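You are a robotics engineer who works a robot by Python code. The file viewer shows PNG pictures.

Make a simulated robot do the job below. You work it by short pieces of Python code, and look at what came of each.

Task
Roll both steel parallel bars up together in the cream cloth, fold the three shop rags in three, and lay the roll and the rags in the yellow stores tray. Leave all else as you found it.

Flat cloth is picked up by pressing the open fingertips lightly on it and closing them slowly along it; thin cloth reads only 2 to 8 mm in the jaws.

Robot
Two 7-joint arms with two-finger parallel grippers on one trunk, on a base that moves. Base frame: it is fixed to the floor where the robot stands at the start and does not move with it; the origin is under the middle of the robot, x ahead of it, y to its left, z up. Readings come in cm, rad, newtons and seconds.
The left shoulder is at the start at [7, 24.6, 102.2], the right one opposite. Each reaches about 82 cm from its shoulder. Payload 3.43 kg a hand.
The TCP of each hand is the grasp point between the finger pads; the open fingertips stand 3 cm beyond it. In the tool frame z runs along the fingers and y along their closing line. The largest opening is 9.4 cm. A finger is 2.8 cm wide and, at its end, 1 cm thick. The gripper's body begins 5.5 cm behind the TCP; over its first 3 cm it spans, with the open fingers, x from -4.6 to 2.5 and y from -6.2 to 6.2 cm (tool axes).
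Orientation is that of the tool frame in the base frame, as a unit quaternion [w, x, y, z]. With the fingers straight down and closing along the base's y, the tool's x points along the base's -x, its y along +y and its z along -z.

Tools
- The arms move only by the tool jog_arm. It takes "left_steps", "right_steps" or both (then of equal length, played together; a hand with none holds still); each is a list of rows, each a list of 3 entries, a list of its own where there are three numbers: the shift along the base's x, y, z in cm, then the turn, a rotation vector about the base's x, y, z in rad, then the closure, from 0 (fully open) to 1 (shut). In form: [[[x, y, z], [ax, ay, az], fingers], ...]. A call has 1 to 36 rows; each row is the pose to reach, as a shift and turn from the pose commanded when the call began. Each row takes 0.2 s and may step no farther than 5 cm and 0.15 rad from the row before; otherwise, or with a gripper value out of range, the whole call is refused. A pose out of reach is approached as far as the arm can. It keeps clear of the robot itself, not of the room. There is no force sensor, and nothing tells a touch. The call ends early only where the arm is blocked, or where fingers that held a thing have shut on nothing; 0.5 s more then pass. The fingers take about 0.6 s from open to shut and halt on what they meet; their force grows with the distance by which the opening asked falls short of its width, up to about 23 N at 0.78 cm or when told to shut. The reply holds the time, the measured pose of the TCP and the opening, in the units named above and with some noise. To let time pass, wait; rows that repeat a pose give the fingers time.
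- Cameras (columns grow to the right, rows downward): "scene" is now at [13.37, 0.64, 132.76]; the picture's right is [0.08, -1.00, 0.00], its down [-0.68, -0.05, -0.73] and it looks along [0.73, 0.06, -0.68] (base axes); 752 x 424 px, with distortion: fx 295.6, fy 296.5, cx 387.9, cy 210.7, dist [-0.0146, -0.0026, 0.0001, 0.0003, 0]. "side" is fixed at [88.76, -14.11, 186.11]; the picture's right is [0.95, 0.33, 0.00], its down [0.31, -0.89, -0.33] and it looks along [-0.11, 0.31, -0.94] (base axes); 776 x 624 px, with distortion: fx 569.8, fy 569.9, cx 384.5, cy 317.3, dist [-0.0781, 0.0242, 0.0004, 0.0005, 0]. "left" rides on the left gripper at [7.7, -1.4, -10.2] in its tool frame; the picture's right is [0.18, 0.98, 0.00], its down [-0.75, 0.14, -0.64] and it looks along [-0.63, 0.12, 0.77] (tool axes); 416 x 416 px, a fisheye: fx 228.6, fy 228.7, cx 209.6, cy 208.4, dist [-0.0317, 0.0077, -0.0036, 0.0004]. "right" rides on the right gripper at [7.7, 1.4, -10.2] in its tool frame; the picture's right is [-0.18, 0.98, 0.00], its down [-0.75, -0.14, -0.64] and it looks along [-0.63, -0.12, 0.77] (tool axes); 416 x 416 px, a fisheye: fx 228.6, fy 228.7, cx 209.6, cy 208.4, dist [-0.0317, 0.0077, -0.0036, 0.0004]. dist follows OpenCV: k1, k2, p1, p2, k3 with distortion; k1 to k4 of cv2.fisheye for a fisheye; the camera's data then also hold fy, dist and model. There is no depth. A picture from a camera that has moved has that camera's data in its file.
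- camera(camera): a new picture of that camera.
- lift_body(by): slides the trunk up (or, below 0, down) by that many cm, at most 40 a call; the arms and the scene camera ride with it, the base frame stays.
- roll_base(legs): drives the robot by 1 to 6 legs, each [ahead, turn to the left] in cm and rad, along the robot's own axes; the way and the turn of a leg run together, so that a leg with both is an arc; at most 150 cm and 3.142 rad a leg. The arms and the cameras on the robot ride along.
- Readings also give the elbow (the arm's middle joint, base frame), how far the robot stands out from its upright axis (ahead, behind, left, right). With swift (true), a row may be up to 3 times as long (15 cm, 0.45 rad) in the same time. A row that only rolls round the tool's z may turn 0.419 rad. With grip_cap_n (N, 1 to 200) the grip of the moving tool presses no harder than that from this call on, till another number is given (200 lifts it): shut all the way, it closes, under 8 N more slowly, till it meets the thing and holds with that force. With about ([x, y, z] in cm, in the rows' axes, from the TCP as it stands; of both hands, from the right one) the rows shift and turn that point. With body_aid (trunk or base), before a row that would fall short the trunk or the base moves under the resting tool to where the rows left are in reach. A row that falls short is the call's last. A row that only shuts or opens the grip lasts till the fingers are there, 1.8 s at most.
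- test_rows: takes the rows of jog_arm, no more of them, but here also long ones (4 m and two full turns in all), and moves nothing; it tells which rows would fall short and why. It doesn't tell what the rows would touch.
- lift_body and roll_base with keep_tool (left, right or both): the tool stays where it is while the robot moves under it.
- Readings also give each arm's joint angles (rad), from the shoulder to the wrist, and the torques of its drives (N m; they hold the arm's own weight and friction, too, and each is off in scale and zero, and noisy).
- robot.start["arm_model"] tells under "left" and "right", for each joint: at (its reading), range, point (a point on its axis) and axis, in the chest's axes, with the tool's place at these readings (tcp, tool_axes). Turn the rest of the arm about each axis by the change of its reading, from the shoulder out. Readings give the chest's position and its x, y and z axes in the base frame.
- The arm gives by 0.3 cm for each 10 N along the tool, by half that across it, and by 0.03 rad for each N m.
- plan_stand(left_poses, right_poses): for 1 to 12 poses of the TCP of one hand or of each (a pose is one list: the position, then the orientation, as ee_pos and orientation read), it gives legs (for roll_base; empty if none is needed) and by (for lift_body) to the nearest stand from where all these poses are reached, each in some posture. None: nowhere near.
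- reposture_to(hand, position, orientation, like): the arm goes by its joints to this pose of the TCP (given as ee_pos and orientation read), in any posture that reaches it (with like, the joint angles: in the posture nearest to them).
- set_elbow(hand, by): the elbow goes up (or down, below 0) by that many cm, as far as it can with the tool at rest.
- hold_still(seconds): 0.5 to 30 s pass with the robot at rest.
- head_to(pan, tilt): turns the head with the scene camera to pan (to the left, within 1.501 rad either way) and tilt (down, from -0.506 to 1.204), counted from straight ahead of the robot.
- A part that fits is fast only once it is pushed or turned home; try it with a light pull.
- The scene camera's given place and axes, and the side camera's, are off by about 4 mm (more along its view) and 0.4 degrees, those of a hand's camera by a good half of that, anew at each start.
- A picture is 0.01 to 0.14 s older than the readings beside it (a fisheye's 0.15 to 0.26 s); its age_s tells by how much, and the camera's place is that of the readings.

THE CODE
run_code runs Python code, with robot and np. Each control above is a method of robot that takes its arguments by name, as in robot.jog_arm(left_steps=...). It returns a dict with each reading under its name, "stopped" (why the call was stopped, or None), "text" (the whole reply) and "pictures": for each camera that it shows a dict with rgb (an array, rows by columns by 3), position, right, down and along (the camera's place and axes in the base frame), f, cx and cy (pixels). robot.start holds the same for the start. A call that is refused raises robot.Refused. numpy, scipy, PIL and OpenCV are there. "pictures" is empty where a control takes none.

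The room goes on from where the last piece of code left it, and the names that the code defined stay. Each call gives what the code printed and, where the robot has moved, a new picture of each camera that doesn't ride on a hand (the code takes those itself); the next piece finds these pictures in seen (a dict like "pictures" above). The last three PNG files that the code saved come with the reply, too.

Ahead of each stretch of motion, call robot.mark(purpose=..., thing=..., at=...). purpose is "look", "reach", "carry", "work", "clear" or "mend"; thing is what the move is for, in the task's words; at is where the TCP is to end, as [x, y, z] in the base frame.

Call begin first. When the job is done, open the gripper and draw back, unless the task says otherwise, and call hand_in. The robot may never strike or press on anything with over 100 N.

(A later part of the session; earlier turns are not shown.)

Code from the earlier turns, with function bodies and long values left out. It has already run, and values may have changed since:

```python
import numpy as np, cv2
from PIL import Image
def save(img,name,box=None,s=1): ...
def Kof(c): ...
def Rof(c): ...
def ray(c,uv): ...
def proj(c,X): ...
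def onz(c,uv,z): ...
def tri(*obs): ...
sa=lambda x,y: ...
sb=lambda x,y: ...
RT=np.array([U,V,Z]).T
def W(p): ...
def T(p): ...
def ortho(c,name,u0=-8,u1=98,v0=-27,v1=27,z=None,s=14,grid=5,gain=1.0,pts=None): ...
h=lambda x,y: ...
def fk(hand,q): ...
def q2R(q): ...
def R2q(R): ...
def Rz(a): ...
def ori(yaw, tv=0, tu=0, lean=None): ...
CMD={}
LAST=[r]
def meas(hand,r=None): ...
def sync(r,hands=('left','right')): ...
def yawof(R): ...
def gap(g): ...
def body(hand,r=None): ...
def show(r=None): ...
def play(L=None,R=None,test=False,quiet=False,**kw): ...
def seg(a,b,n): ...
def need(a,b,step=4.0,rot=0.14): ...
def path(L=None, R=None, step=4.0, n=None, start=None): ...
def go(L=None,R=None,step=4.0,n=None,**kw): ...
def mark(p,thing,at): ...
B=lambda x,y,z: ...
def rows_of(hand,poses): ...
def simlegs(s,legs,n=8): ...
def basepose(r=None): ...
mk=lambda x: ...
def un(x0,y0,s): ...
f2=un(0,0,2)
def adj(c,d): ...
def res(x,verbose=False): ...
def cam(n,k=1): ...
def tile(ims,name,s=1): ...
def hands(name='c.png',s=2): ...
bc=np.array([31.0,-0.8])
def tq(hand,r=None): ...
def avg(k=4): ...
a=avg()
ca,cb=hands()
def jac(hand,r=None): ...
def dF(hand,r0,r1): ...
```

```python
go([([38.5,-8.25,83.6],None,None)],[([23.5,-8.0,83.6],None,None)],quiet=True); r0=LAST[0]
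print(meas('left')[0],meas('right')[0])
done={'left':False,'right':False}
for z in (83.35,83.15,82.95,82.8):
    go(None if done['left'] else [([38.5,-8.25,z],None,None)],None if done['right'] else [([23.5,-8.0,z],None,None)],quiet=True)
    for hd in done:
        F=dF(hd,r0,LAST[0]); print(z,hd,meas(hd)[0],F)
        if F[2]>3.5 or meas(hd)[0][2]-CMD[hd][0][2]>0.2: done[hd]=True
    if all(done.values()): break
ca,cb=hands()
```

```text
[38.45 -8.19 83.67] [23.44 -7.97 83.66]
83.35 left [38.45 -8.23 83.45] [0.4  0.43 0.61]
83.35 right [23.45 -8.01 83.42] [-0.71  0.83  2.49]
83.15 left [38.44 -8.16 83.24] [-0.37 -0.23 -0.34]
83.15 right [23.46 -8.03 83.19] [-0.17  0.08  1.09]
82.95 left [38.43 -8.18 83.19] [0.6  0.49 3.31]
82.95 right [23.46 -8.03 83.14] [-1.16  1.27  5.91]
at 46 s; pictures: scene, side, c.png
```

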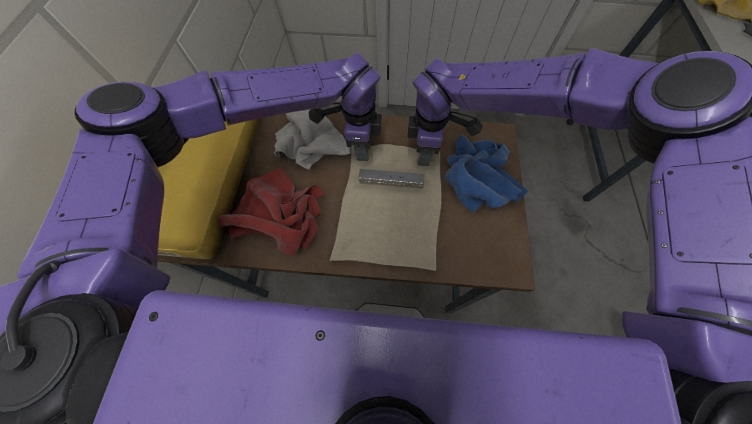

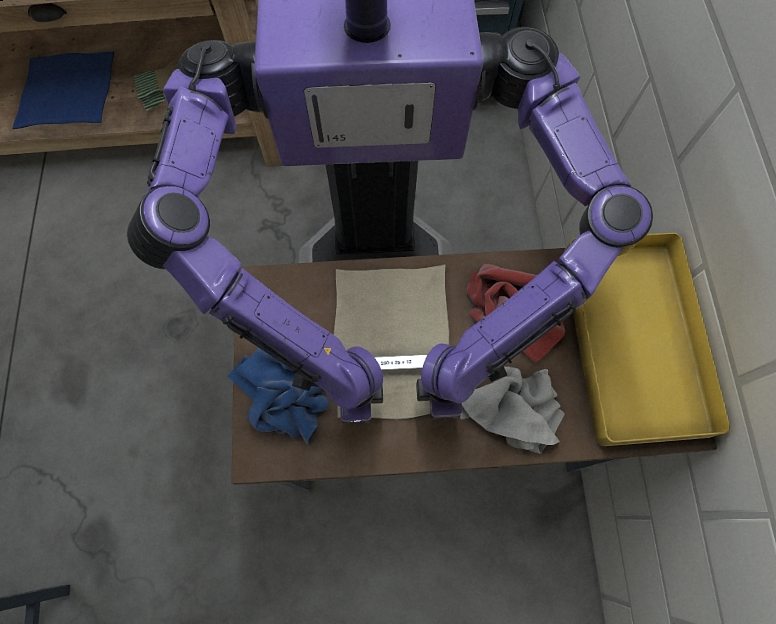

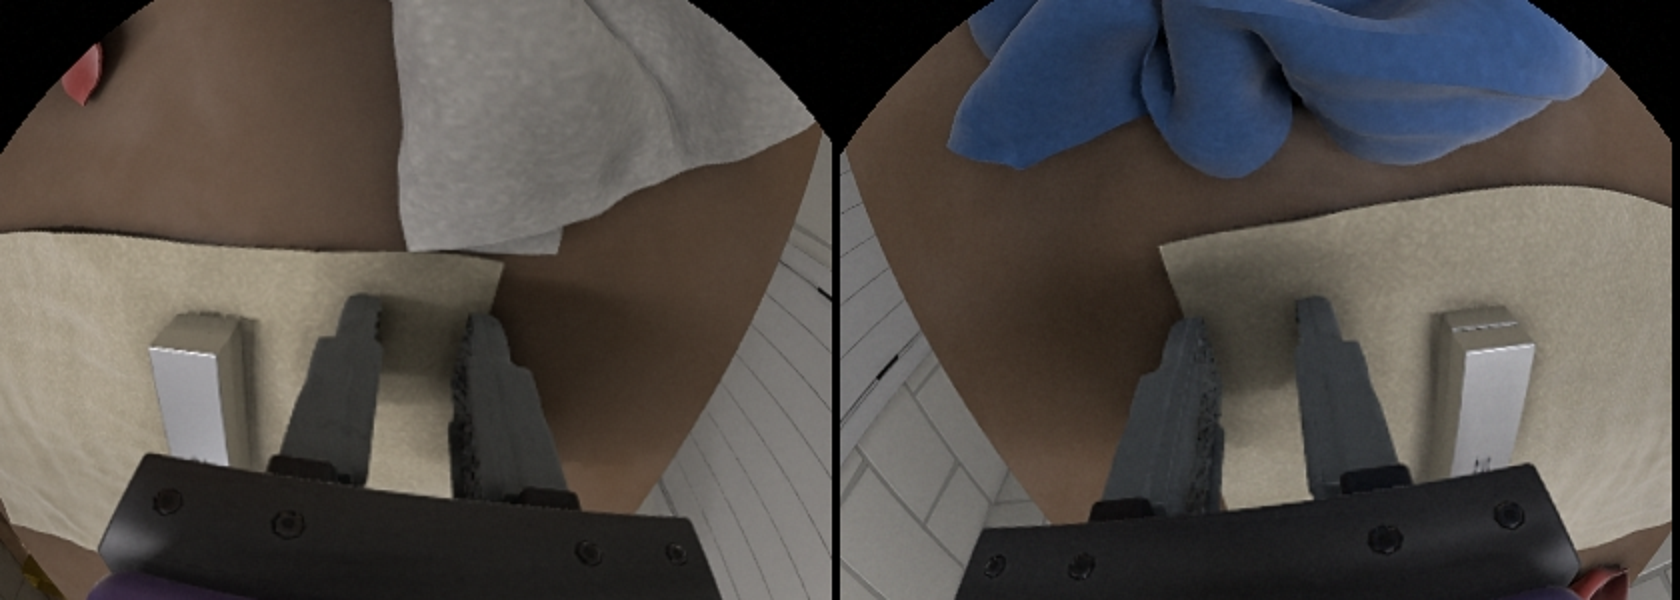

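```python
ZT=80.1
mark('work','cream cloth',[23.5,-6.7,83])
go([([38.5,-6.95,82.95],None,1)],[([23.5,-6.7,82.95],None,1)],n=[7])
ca,cb=hands()
```

```text
t 48.2 stopped: None
  left tcp [38.48 -6.92 83.19] err [-0.02  0.03  0.24] yaw -1 z [-0. -0. -1.] gap 0.22 elbow [ 65.15  11.64 110.7 ] q [1.46 0.53 1.38 1.55 1.01 1.57 2.15]
  right tcp [23.48 -6.68 83.15] err [-0.02  0.02  0.2 ] yaw 179 z [ 0. -0. -1.] gap 0.22 elbow [ -0.39  10.45 118.6 ] q [1.78 0.22 0.93 1.44 1.56 1.2  2.3 ]
at 48 s; pictures: scene, side, c.png
```

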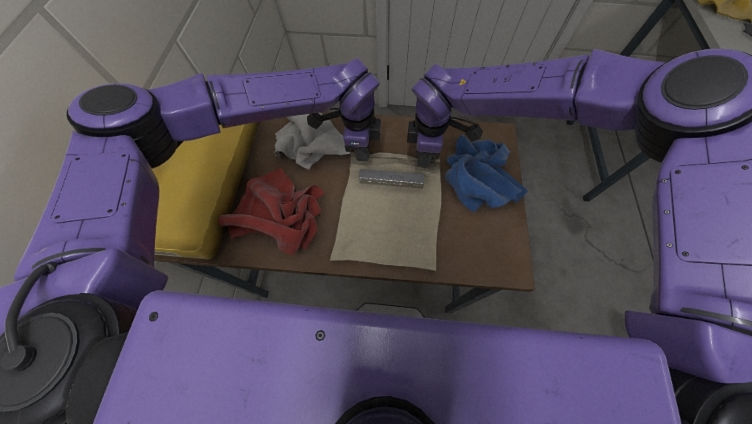

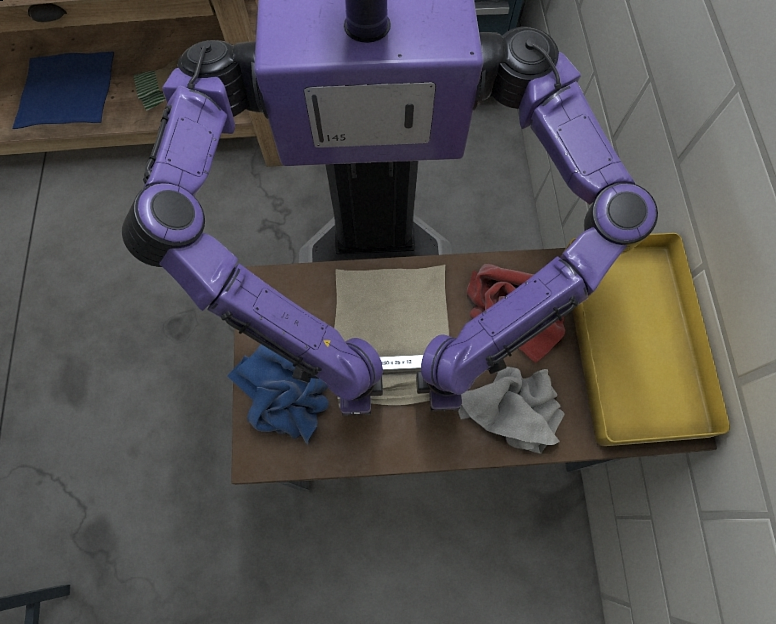

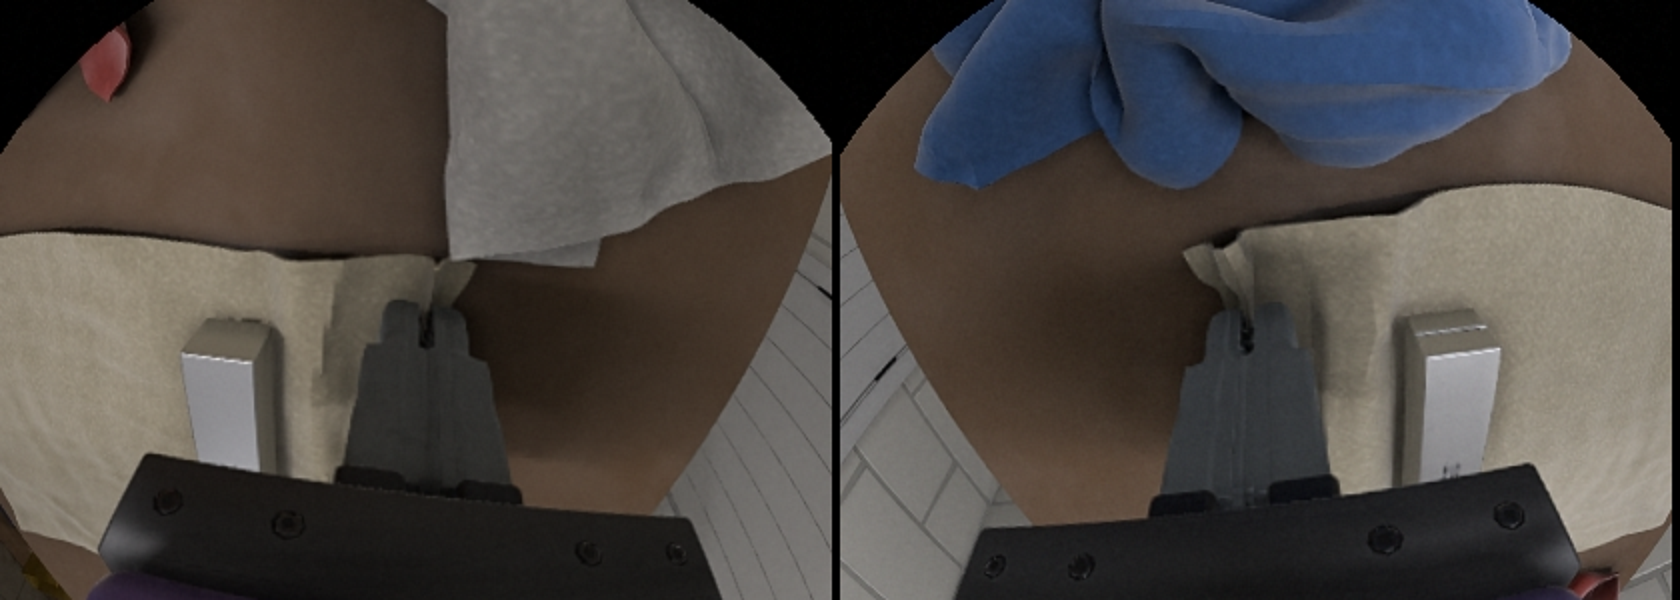

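```python
def tip(p,R,g=None): return (np.array(p,float)-3*R[:,2],R,g)
def tipof(hand):
    p,R,_=CMD[hand]; return p+3*R[:,2]
pl=[(-6.6,81.2,-4),(-5.9,82.6,-11),(-4.8,83.8,-19),(-3.3,84.55,-27),(-2.0,84.75,-34),(-1.1,84.55,-40),(-0.45,84.05,-45)]
L=[tip([38.5,v-0.13,z],ori(-1,t)) for v,z,t in pl]; R=[tip([23.5,v+0.13,z],ori(179,t)) for v,z,t in pl]
t=go(L,R,step=1.5,test=True)
if 'every row' in t['text']:
    mark('work','cream cloth',R[-1][0])
    go(L,R,step=1.5)
    ca,cb=hands()
```

```text
test: 11 rows; every row is in reach
t 51.0 stopped: None
  left tcp [38.48  1.61 86.24] err [-0.02  0.07  0.07] yaw -1 z [ 0.   -0.71 -0.71] gap 0.22 elbow [ 70.53  14.92 109.7 ] q [ 1.42  0.74  1.2   2.3  -0.16  1.74  2.84]
  right tcp [23.47  1.81 86.24] err [-0.03  0.01  0.07] yaw 179 z [-0.   -0.7  -0.71] gap 0.22 elbow [ -7.55  12.25 112.2 ] q [ 1.55  0.49  1.12  2.2  -0.04  1.74  3.  ]
at 51 s; pictures: scene, side, c.png
```

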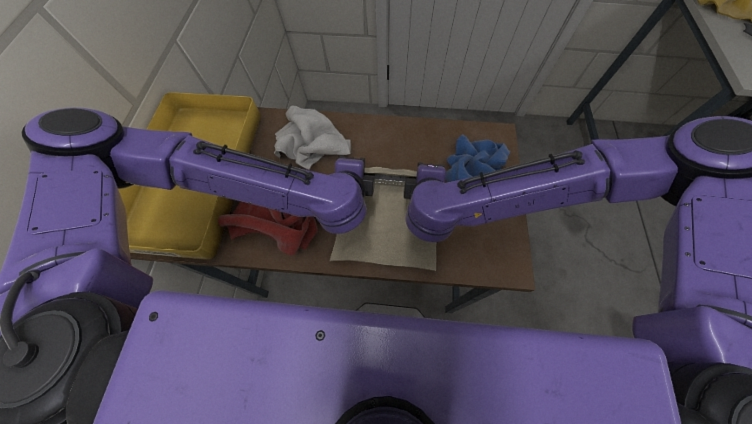

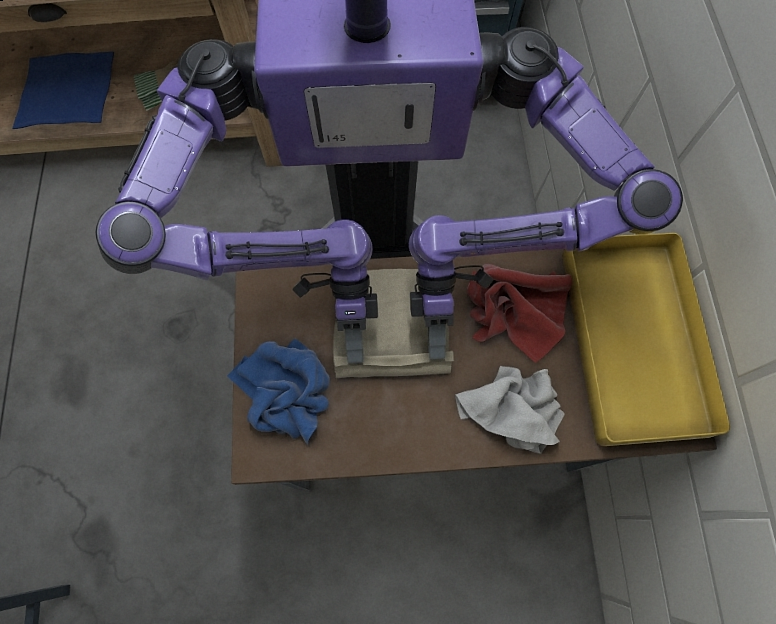

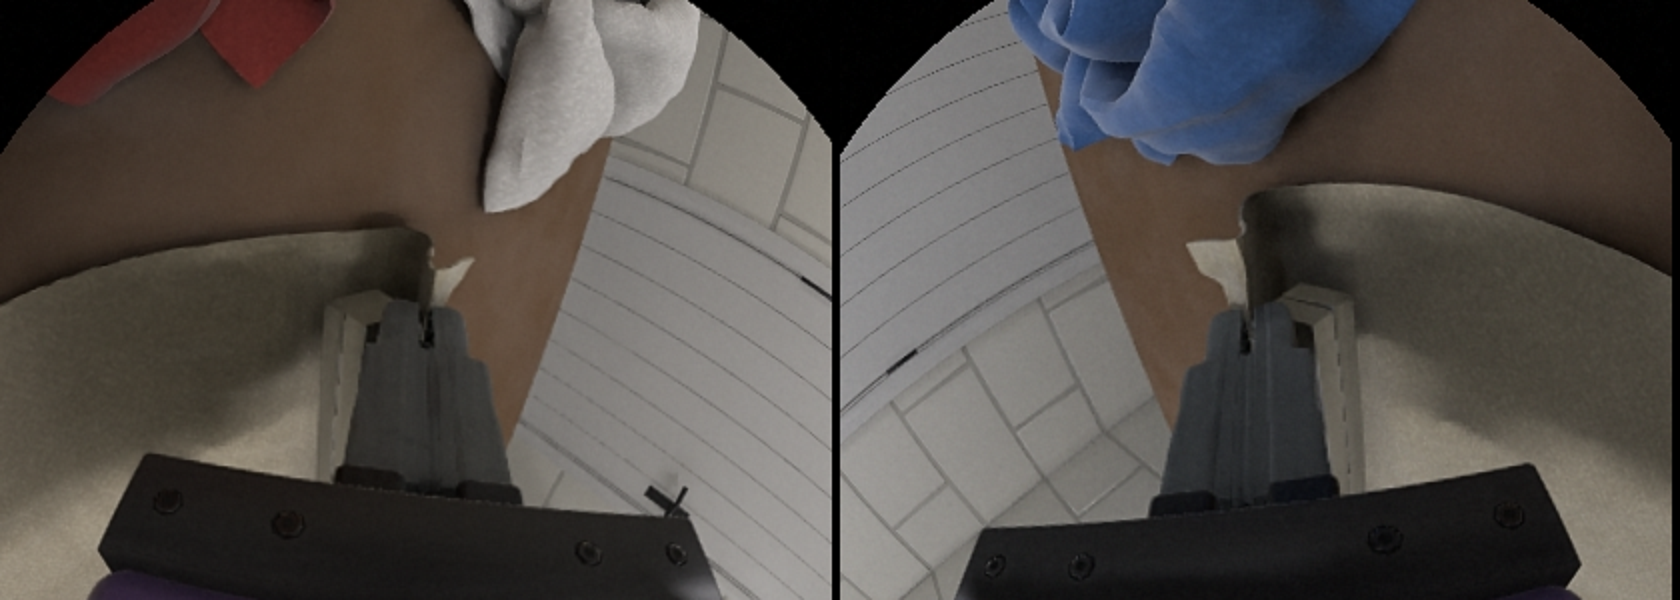

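```python
S1=cam('side',3)
save(S1['rgb'],'a.png',(320,320,470,400),8)
def zoom(c,box,s,name,pts=None,gain=1.0):
    im=Image.fromarray(np.clip(c['rgb']*float(gain),0,255).astype(np.uint8)).crop(box); im=np.array(im.resize((int(im.width*s),int(im.height*s)),Image.BICUBIC))
    if pts is not None:
        for p in proj(c,W(np.array(pts,float))): cv2.circle(im,(int((p[0]+.5-box[0])*s),int((p[1]+.5-box[1])*s)),3,(255,0,255),-1)
    if name: Image.fromarray(im).save(name)
    return im
g=lambda u:[[u,v,80.2] for v in (-4,-3,-2,-1,0,1)]
tile([zoom(ca,(130,90,270,200),6,None,g(42)+[[38.5,-2.05,82.65],[38.5,.45,82.65]],1.6),zoom(cb,(150,70,290,180),6,None,g(19.6)+[[23.5,-1.92,82.65],[23.5,.58,82.65]],1.6)],'b.png')
```

```text
at 51 s; pictures: a.png, b.png
```

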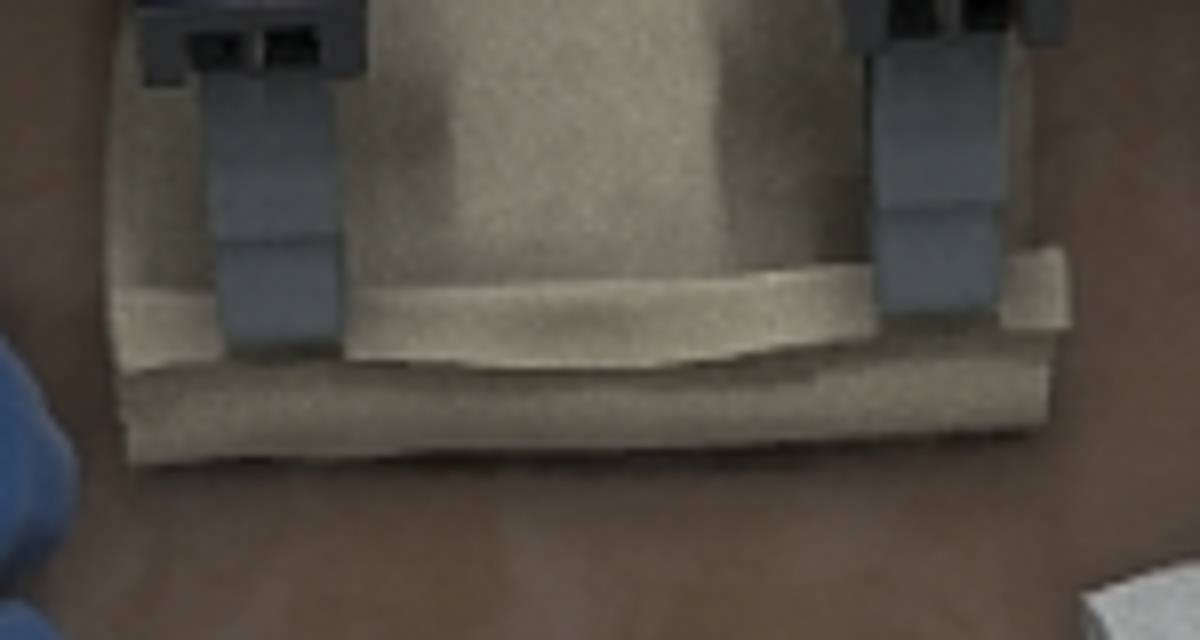

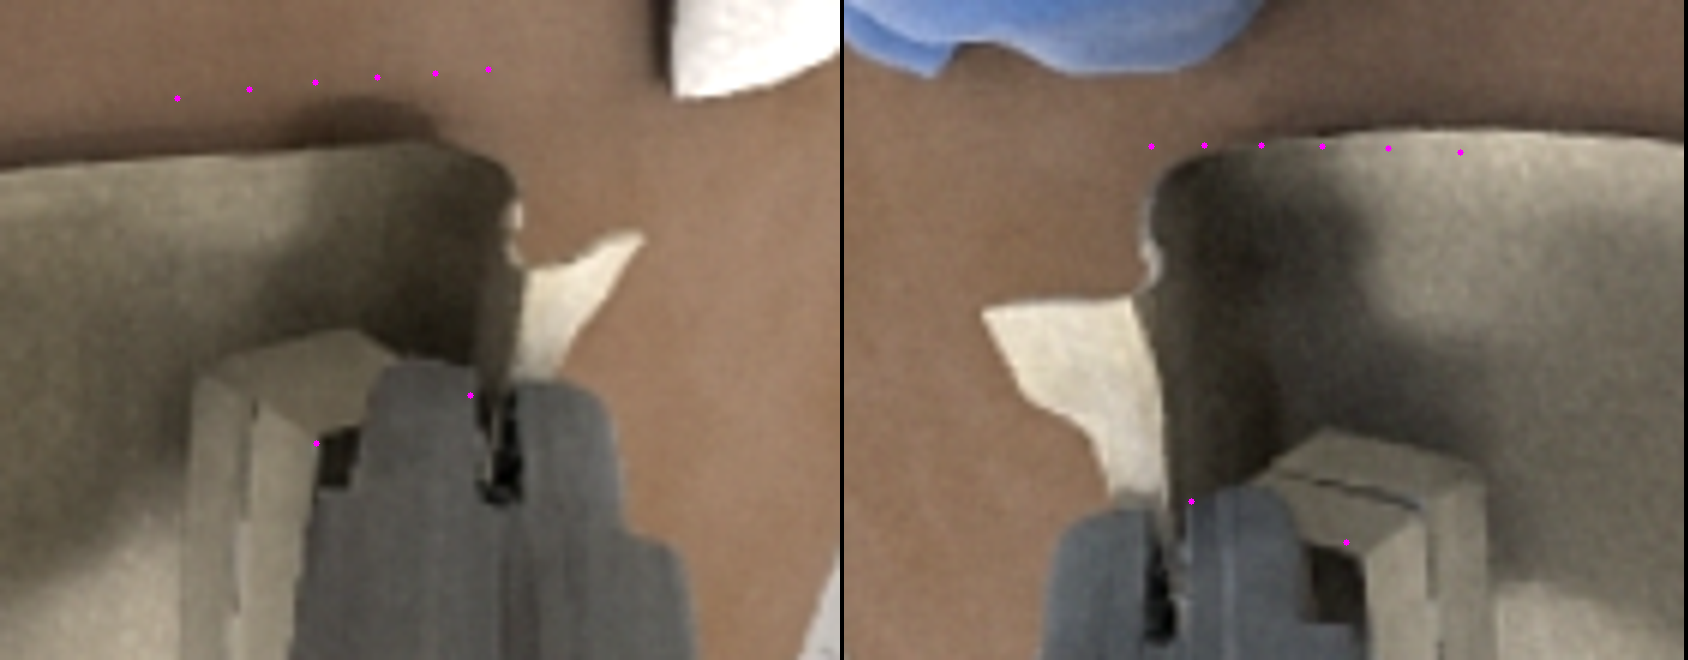

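```python
print([T(onz(S1,un(320,320,8)(*p),81.5)) for p in [(130,462),(300,458),(600,450),(900,436),(1045,428)]])
v,z,t=0.55,83.85,-40
go([tip([38.5,v-0.13,z],ori(-1,t))],[tip([23.5,v+0.13,z],ori(179,t))],n=[3])
ca,cb=cam('left'),cam('right'); S1=cam('side',2)
save(S1['rgb'],'a.png',(320,320,470,400),8)
tile([zoom(ca,(130,90,270,200),6,None,None,1.6),zoom(cb,(150,70,290,180),6,None,None,1.6)],'b.png')
```

```text
[array([19.64, -2.72, 81.5 ]), array([23.64, -2.87, 81.5 ]), array([30.7 , -3.11, 81.5 ]), array([37.78, -3.22, 81.5 ]), array([41.22, -3.24, 81.5 ])]
t 52.3 stopped: None
  left tcp [38.45  2.39 86.21] err [-0.05  0.04  0.06] yaw -1 z [ 0.   -0.64 -0.77] gap 0.22 elbow [ 70.99  15.49 108.8 ] q [ 1.37  0.76  1.28  2.31 -0.07  1.75  2.76]
  right tcp [23.5   2.62 86.16] err [0.   0.01 0.01] yaw 179 z [ 0.   -0.64 -0.77] gap 0.22 elbow [ -8.63  13.03 110.3 ] q [1.46 0.54 1.22 2.21 0.   1.76 2.89]
at 52 s; pictures: scene, side, a.png, b.png
```

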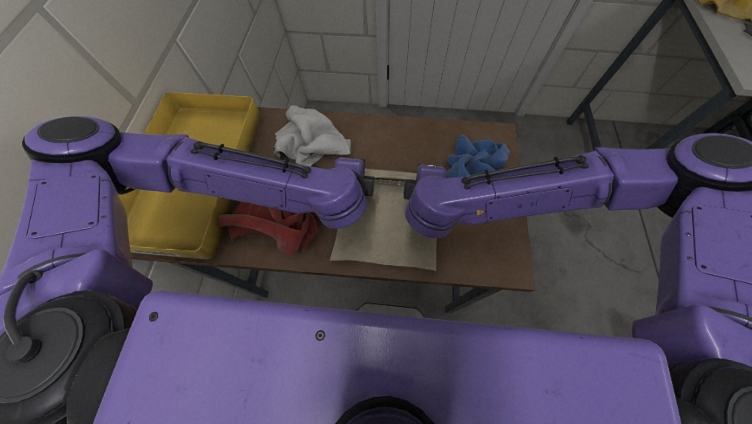

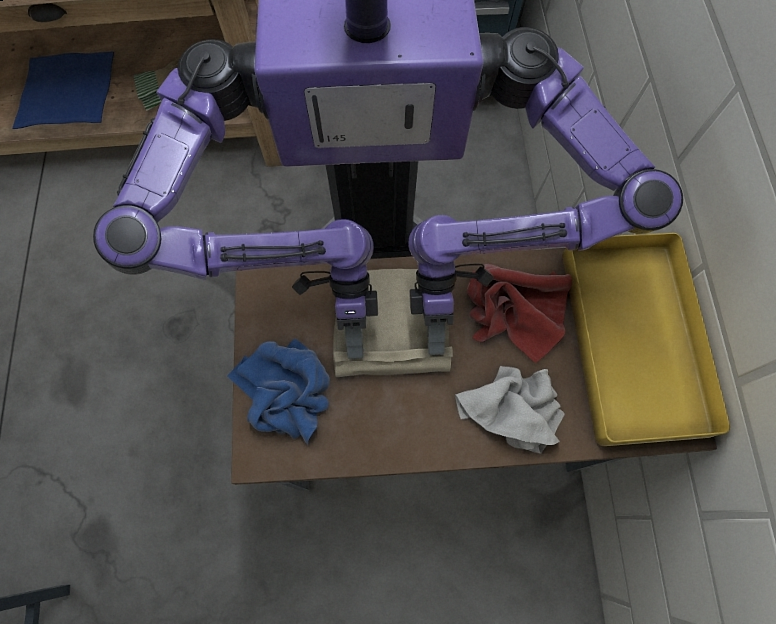

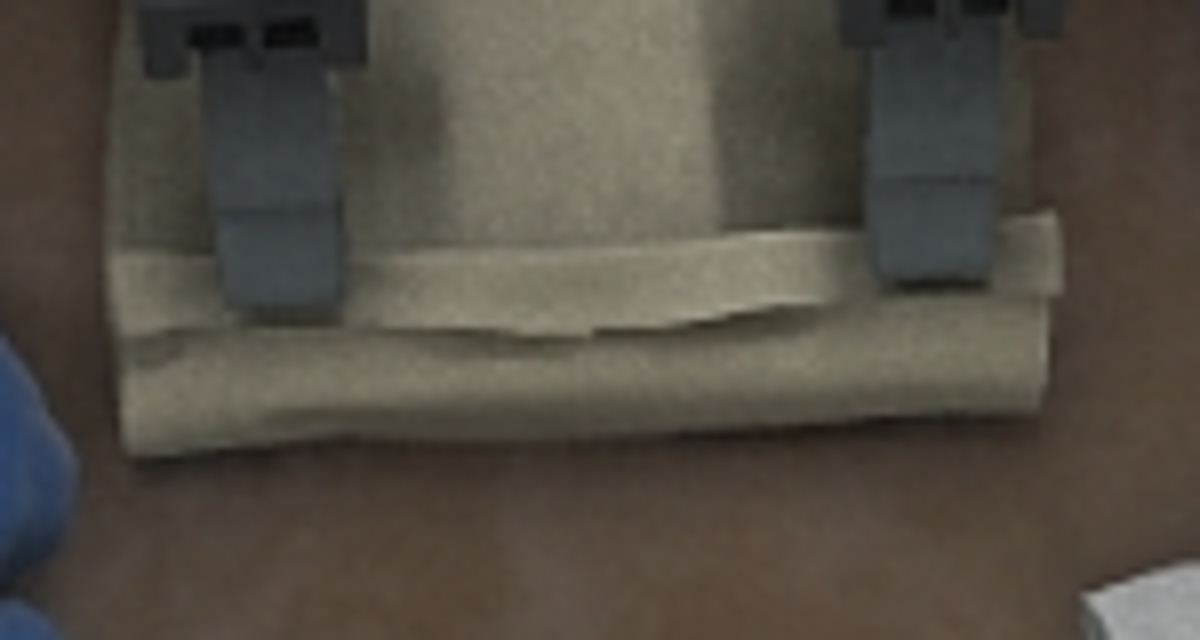

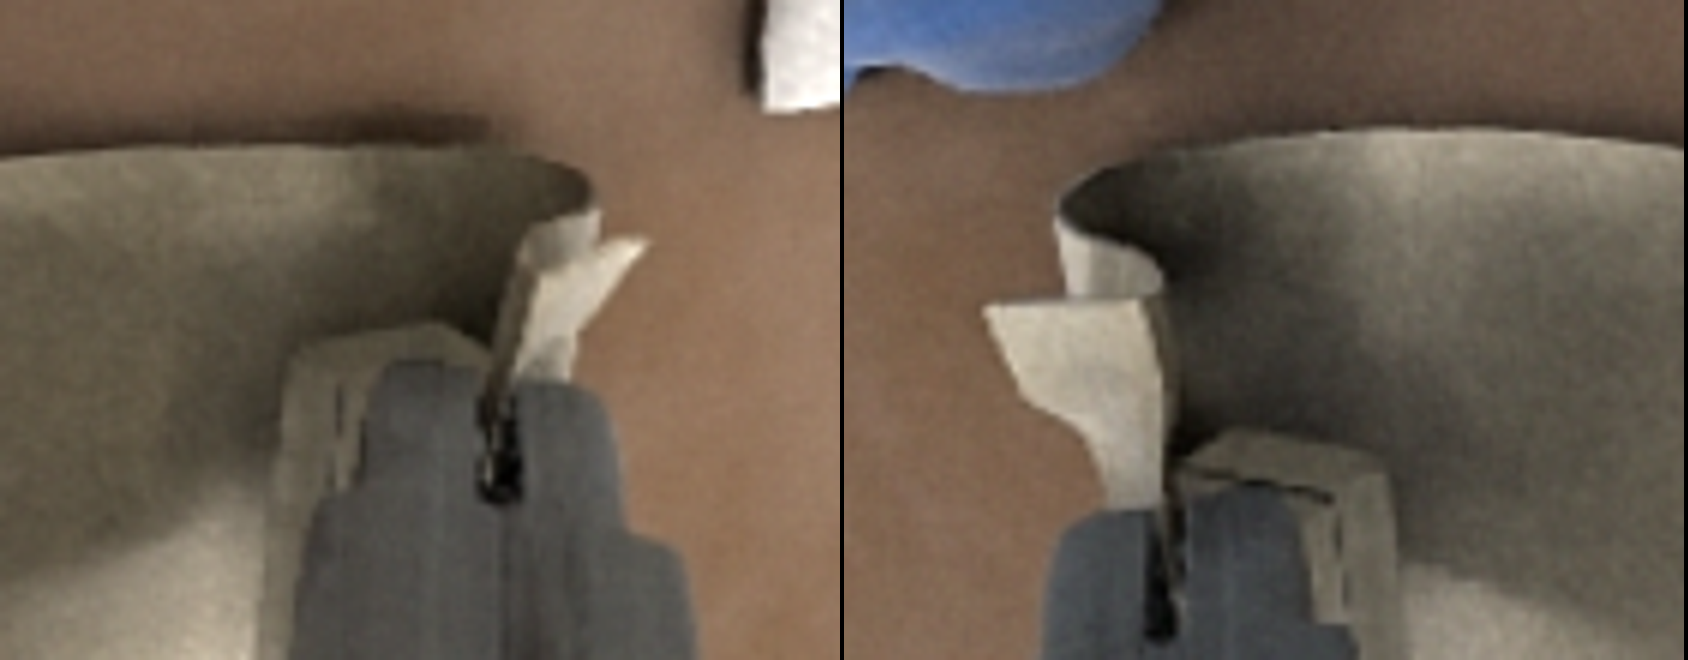

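```python
def both(v,z,t,g=None,du=7.5,uc=31.0,skew=0.13): return tip([uc+du,v-skew,z],ori(-1,t),g),tip([uc-du,v+skew,z],ori(179,t),g)
ws=[both(0.7,83.95,-40,gap(1.8)),both(3.2,84.2,-32,gap(2.0)),both(10,84.5,-10,gap(2.8),uc=31.2),both(17.6,82,0,gap(2.8),uc=31.4,skew=.2),both(17.6,81,0,gap(2.8),uc=31.4,skew=.2)]
L=[w[0] for w in ws];R=[w[1] for w in ws]
t=go(L,R,step=[1,1.3,3,3,2],n=[3,0,0,0,0],test=True)
```

```text
test: 12 rows; every row is in reach
at 52 s; pictures: scene, side
```

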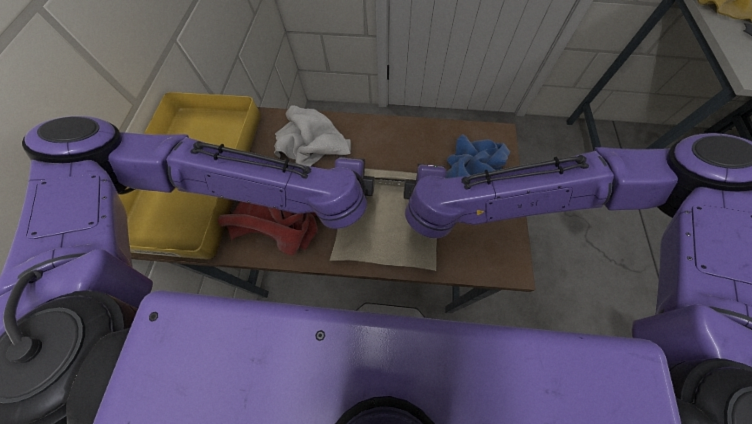

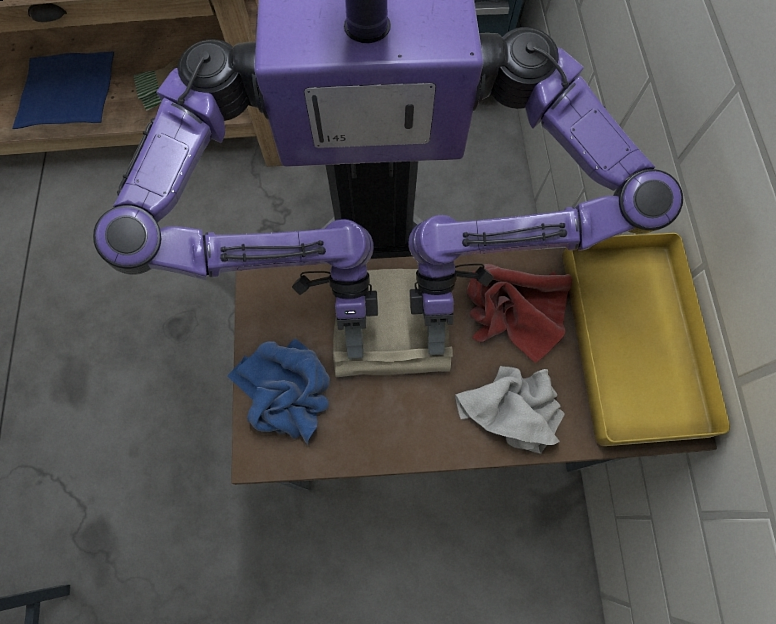

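```python
mark('reach','cream cloth',R[-1][0])
go(L,R,step=[1,1.3,3,3,2],n=[3,0,0,0,0])
ca,cb=hands(); S1=cam('side',2); save(S1['rgb'],'a.png',(320,300,470,400),8)
```

```text
t 55.3 stopped: None
  left tcp [38.86 17.49 84.04] err [-0.04  0.09  0.04] yaw -1 z [ 0.  0. -1.] gap 2.89 elbow [ 72.18  17.05 106.9 ] q [1.25 0.81 1.42 2.43 0.57 1.8  2.65]
  right tcp [23.87 17.82 84.01] err [-0.03  0.02  0.01] yaw 179 z [-0.  0. -1.] gap 2.89 elbow [ -9.54  15.25 104.2 ] q [1.18 0.58 1.48 2.31 0.51 1.92 2.7 ]
at 55 s; pictures: scene, side, c.png, a.png
```

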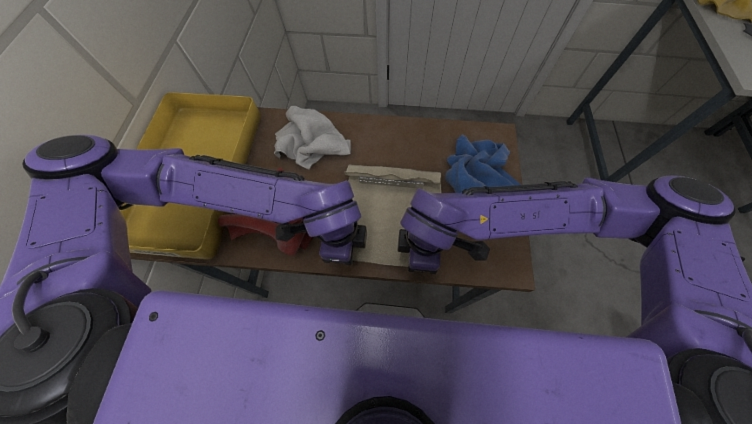

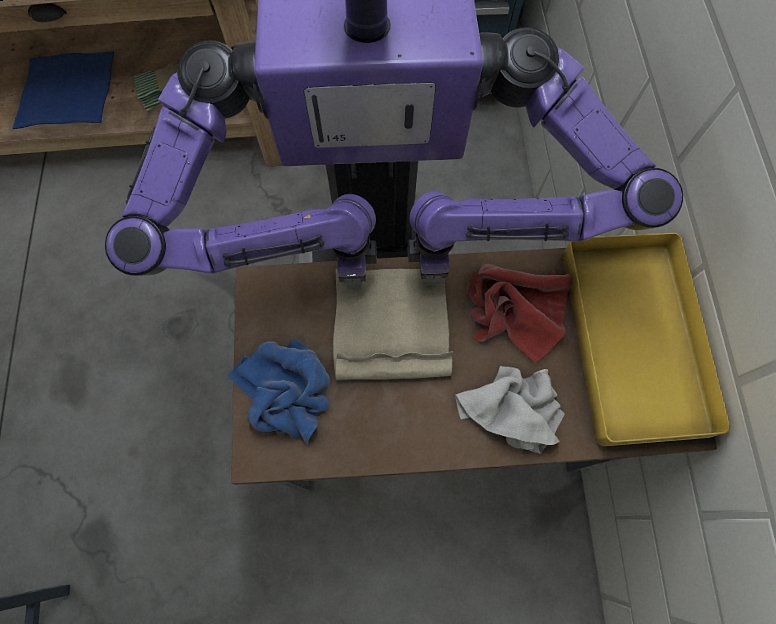

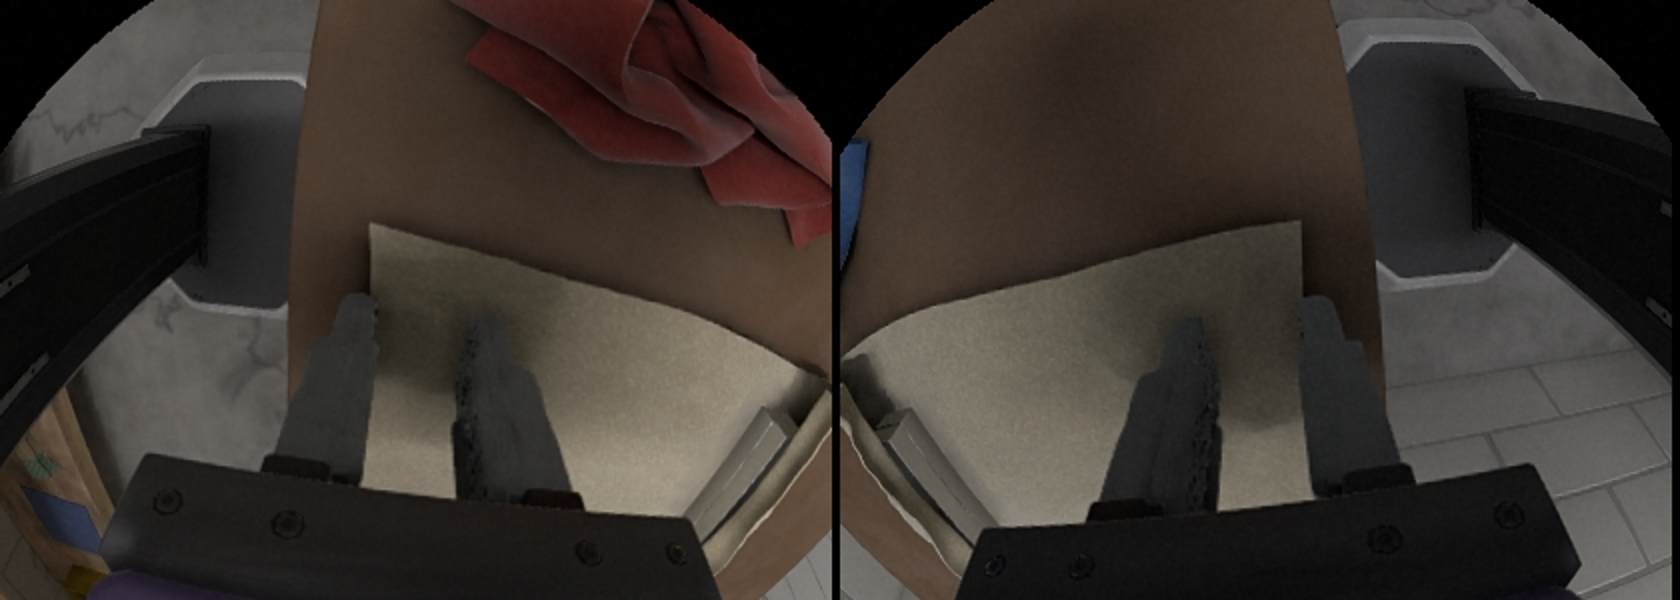

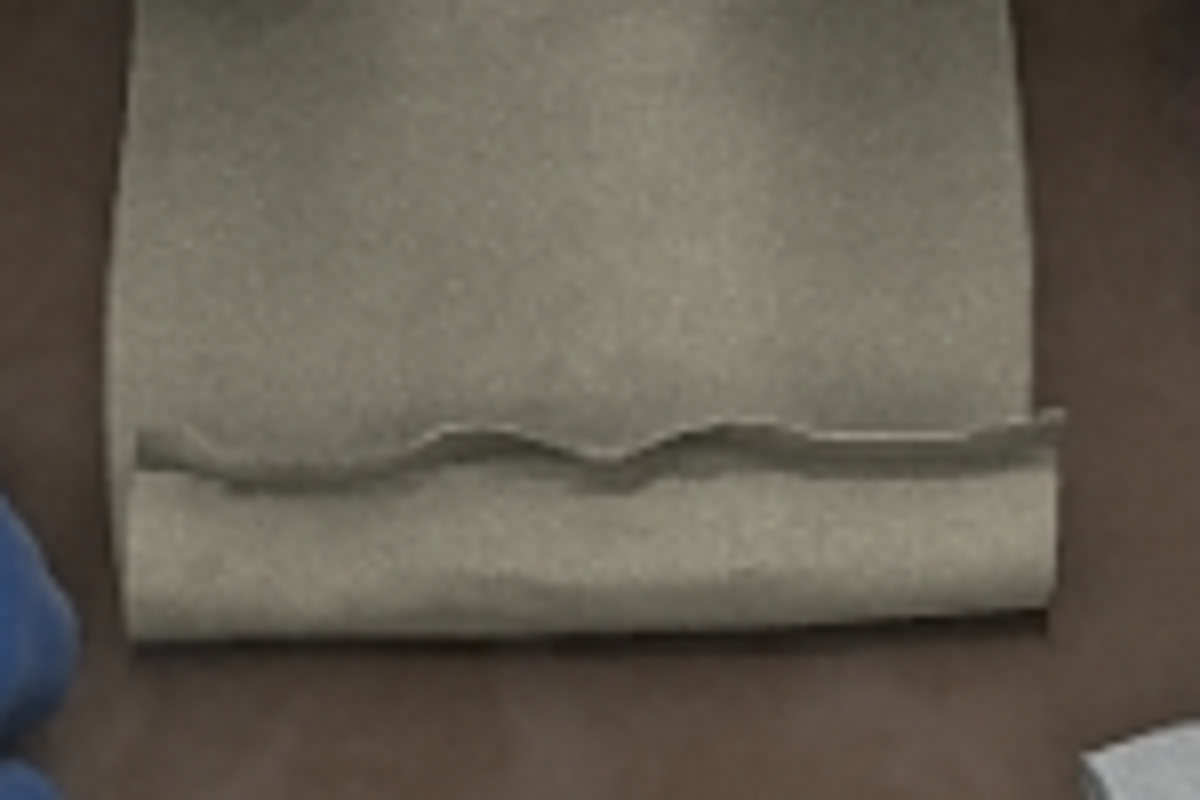

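```python
mark('work','cream cloth',[23.9,16.2,83])
go([([38.9,17.1,82.95],None,None)],[([23.9,17.5,82.95],None,None)],n=[2])
go([([38.9,15.8,82.95],None,1)],[([23.9,16.2,82.95],None,1)],n=[7])
ca,cb=hands()
```

```text
t 56.6 stopped: None
  left tcp [38.87 17.15 83.16] err [-0.03  0.05  0.21] yaw -1 z [ 0.  0. -1.] gap 2.77 elbow [ 72.13  17.18 106.6 ] q [1.24 0.81 1.41 2.41 0.56 1.78 2.65]
  right tcp [23.91 17.52 83.14] err [0.01 0.02 0.19] yaw 179 z [-0.  0. -1.] gap 2.77 elbow [ -9.5   15.34 103.9 ] q [1.17 0.58 1.47 2.29 0.5  1.9  2.69]
t 58.5 stopped: None
  left tcp [38.91 15.98 83.16] err [0.01 0.18 0.21] yaw -1 z [-0.    0.01 -1.  ] gap 0.26 elbow [ 72.18  17.05 106.8 ] q [1.24 0.81 1.42 2.37 0.59 1.77 2.62]
  right tcp [23.93 16.28 83.14] err [0.03 0.08 0.19] yaw 179 z [-0.  0. -1.] gap 0.26 elbow [ -9.54  15.25 104.1 ] q [1.18 0.58 1.49 2.25 0.53 1.89 2.66]
at 58 s; pictures: scene, side, c.png
```

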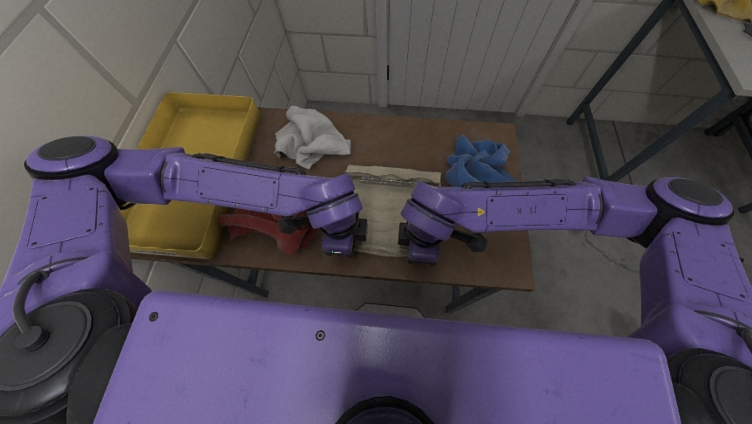

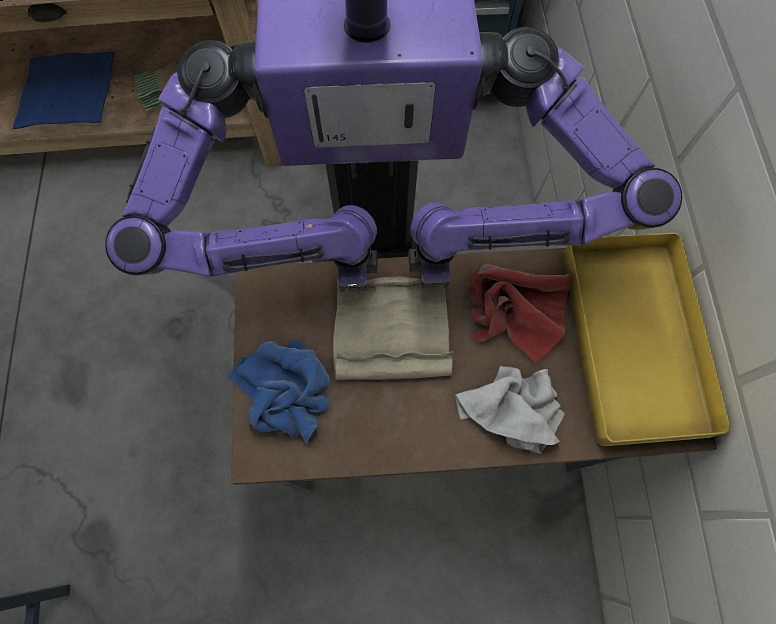

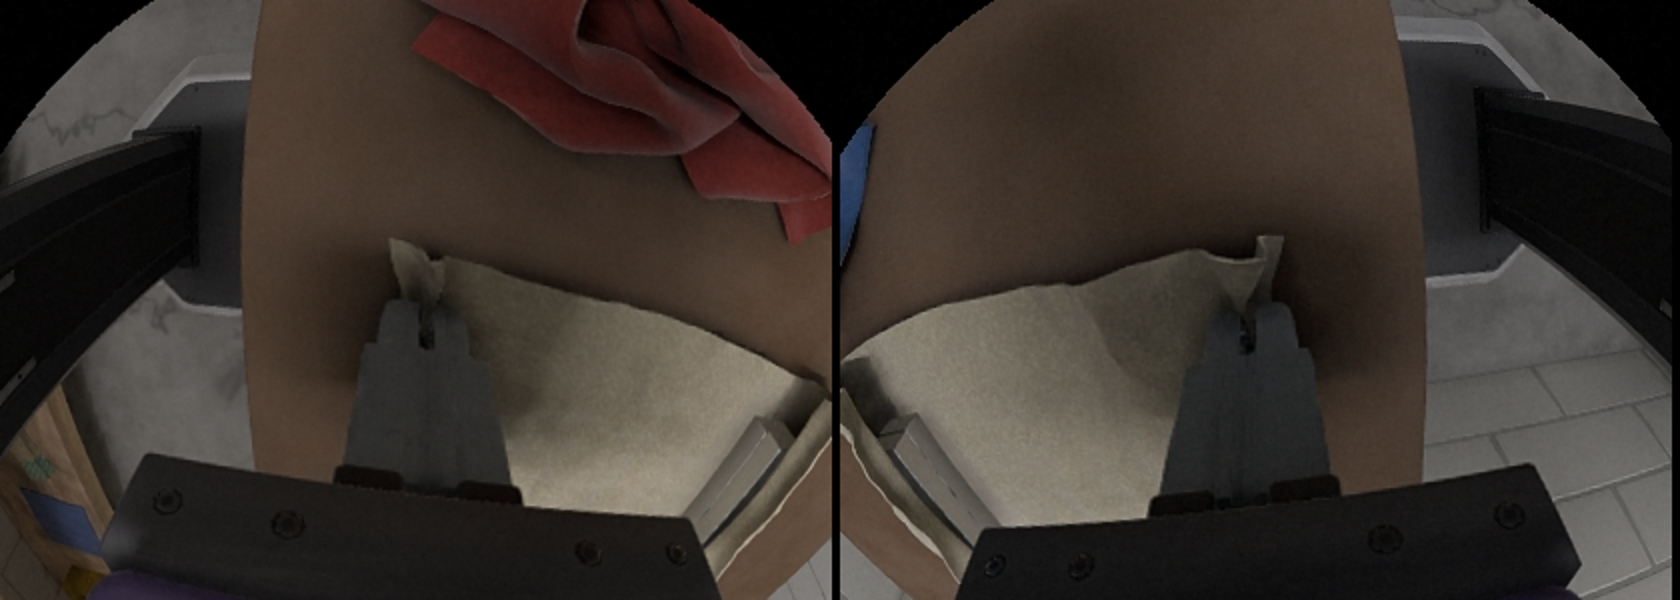

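```python
pl=[]
for a in (12,26,40,54,68,82): pl.append((0.5+15.4*np.cos(np.radians(a)),80.2+15.4*np.sin(np.radians(a))))
for a in (98,114,130,146,162): pl.append((0.6+12.8*np.cos(np.radians(a)),82.9+12.8*np.sin(np.radians(a))))
pl+=[(-12.1,84.0),(-11.8,81.6)]
n=len(pl)
ws=[both(v,z,15*min(1,(i+1)/8),uc=31.0+0.4*(v+0.8)/17,skew=0.15) for i,(v,z) in enumerate(pl)]
L=[w[0] for w in ws];R=[w[1] for w in ws]
t=go(L,R,step=4,test=True)
if 'every row' in t['text']:
    mark('work','cream cloth',R[-1][0])
    go(L,R,step=2.4)
    ca,cb=hands()
```

```text
test: 13 rows; every row is in reach
t 64.2 stopped: None
  left tcp [ 38.17 -12.64  84.54] err [-0.07  0.08  0.04] yaw -1 z [ 0.    0.26 -0.97] gap 0.26 elbow [ 56.91   9.57 109.5 ] q [1.42 0.24 1.48 0.9  1.07 1.92 1.61]
  right tcp [ 23.18 -12.44  84.53] err [-0.06 -0.01  0.03] yaw 179 z [-0.    0.26 -0.97] gap 0.26 elbow [  4.96  10.27 108.8 ] q [1.39 0.06 1.52 0.74 1.01 1.96 1.61]
at 64 s; pictures: scene, side, c.png
```

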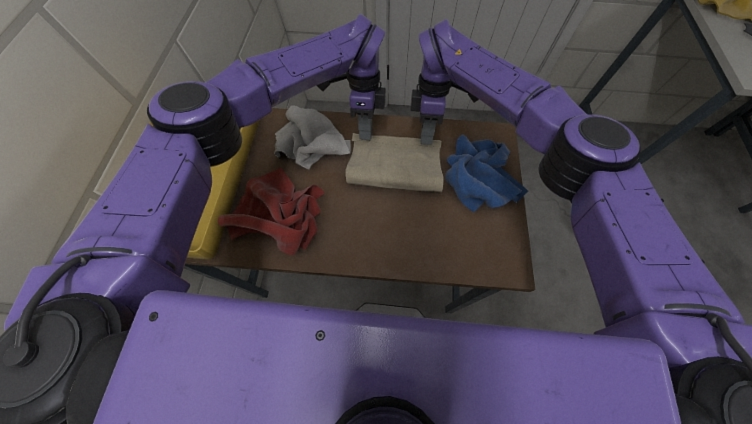

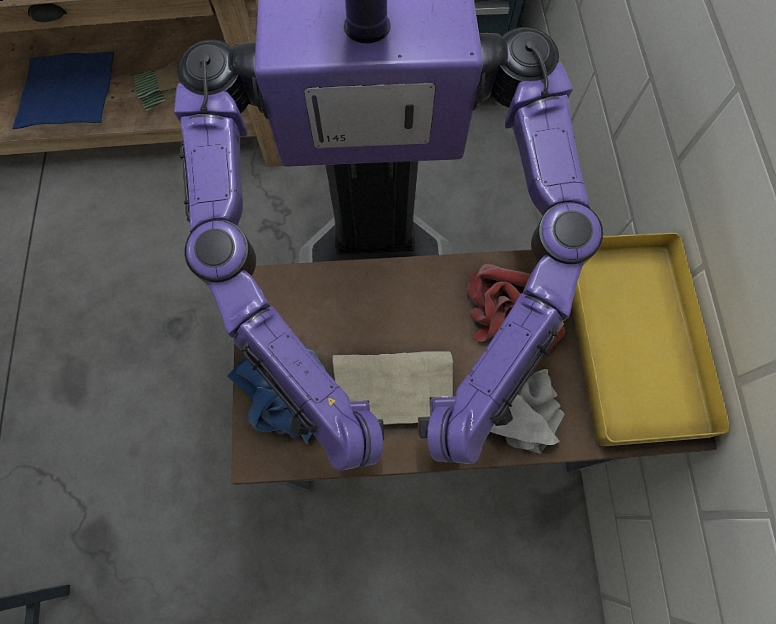

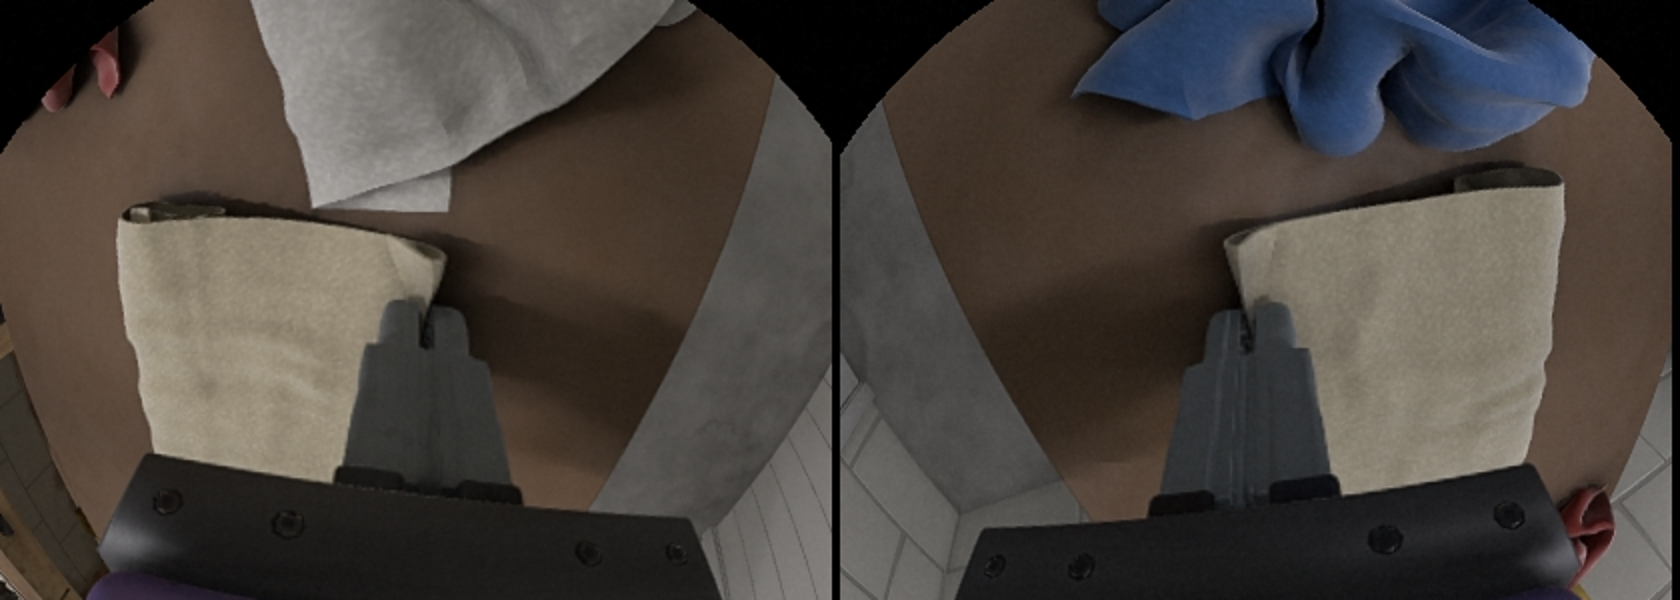

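```python
show()
S1=cam('side',3); C1=cam('scene',3)
tile([ortho(S1,None,15,47,-18,8,z=82,s=25,grid=2),ortho(C1,None,15,47,-18,8,z=82,s=25,grid=2,gain=1.3)],'a.png')
```

```text
t 64.2 stopped: None
  left tcp [ 38.17 -12.64  84.54] err [-0.07  0.08  0.04] yaw -1 z [ 0.    0.26 -0.97] gap 0.26 elbow [ 56.91   9.57 109.5 ] q [1.42 0.24 1.48 0.9  1.07 1.92 1.61]
  right tcp [ 23.18 -12.44  84.53] err [-0.06 -0.01  0.03] yaw 179 z [-0.    0.26 -0.97] gap 0.26 elbow [  4.96  10.27 108.8 ] q [1.39 0.06 1.52 0.74 1.01 1.96 1.61]
at 64 s; pictures: a.png
```

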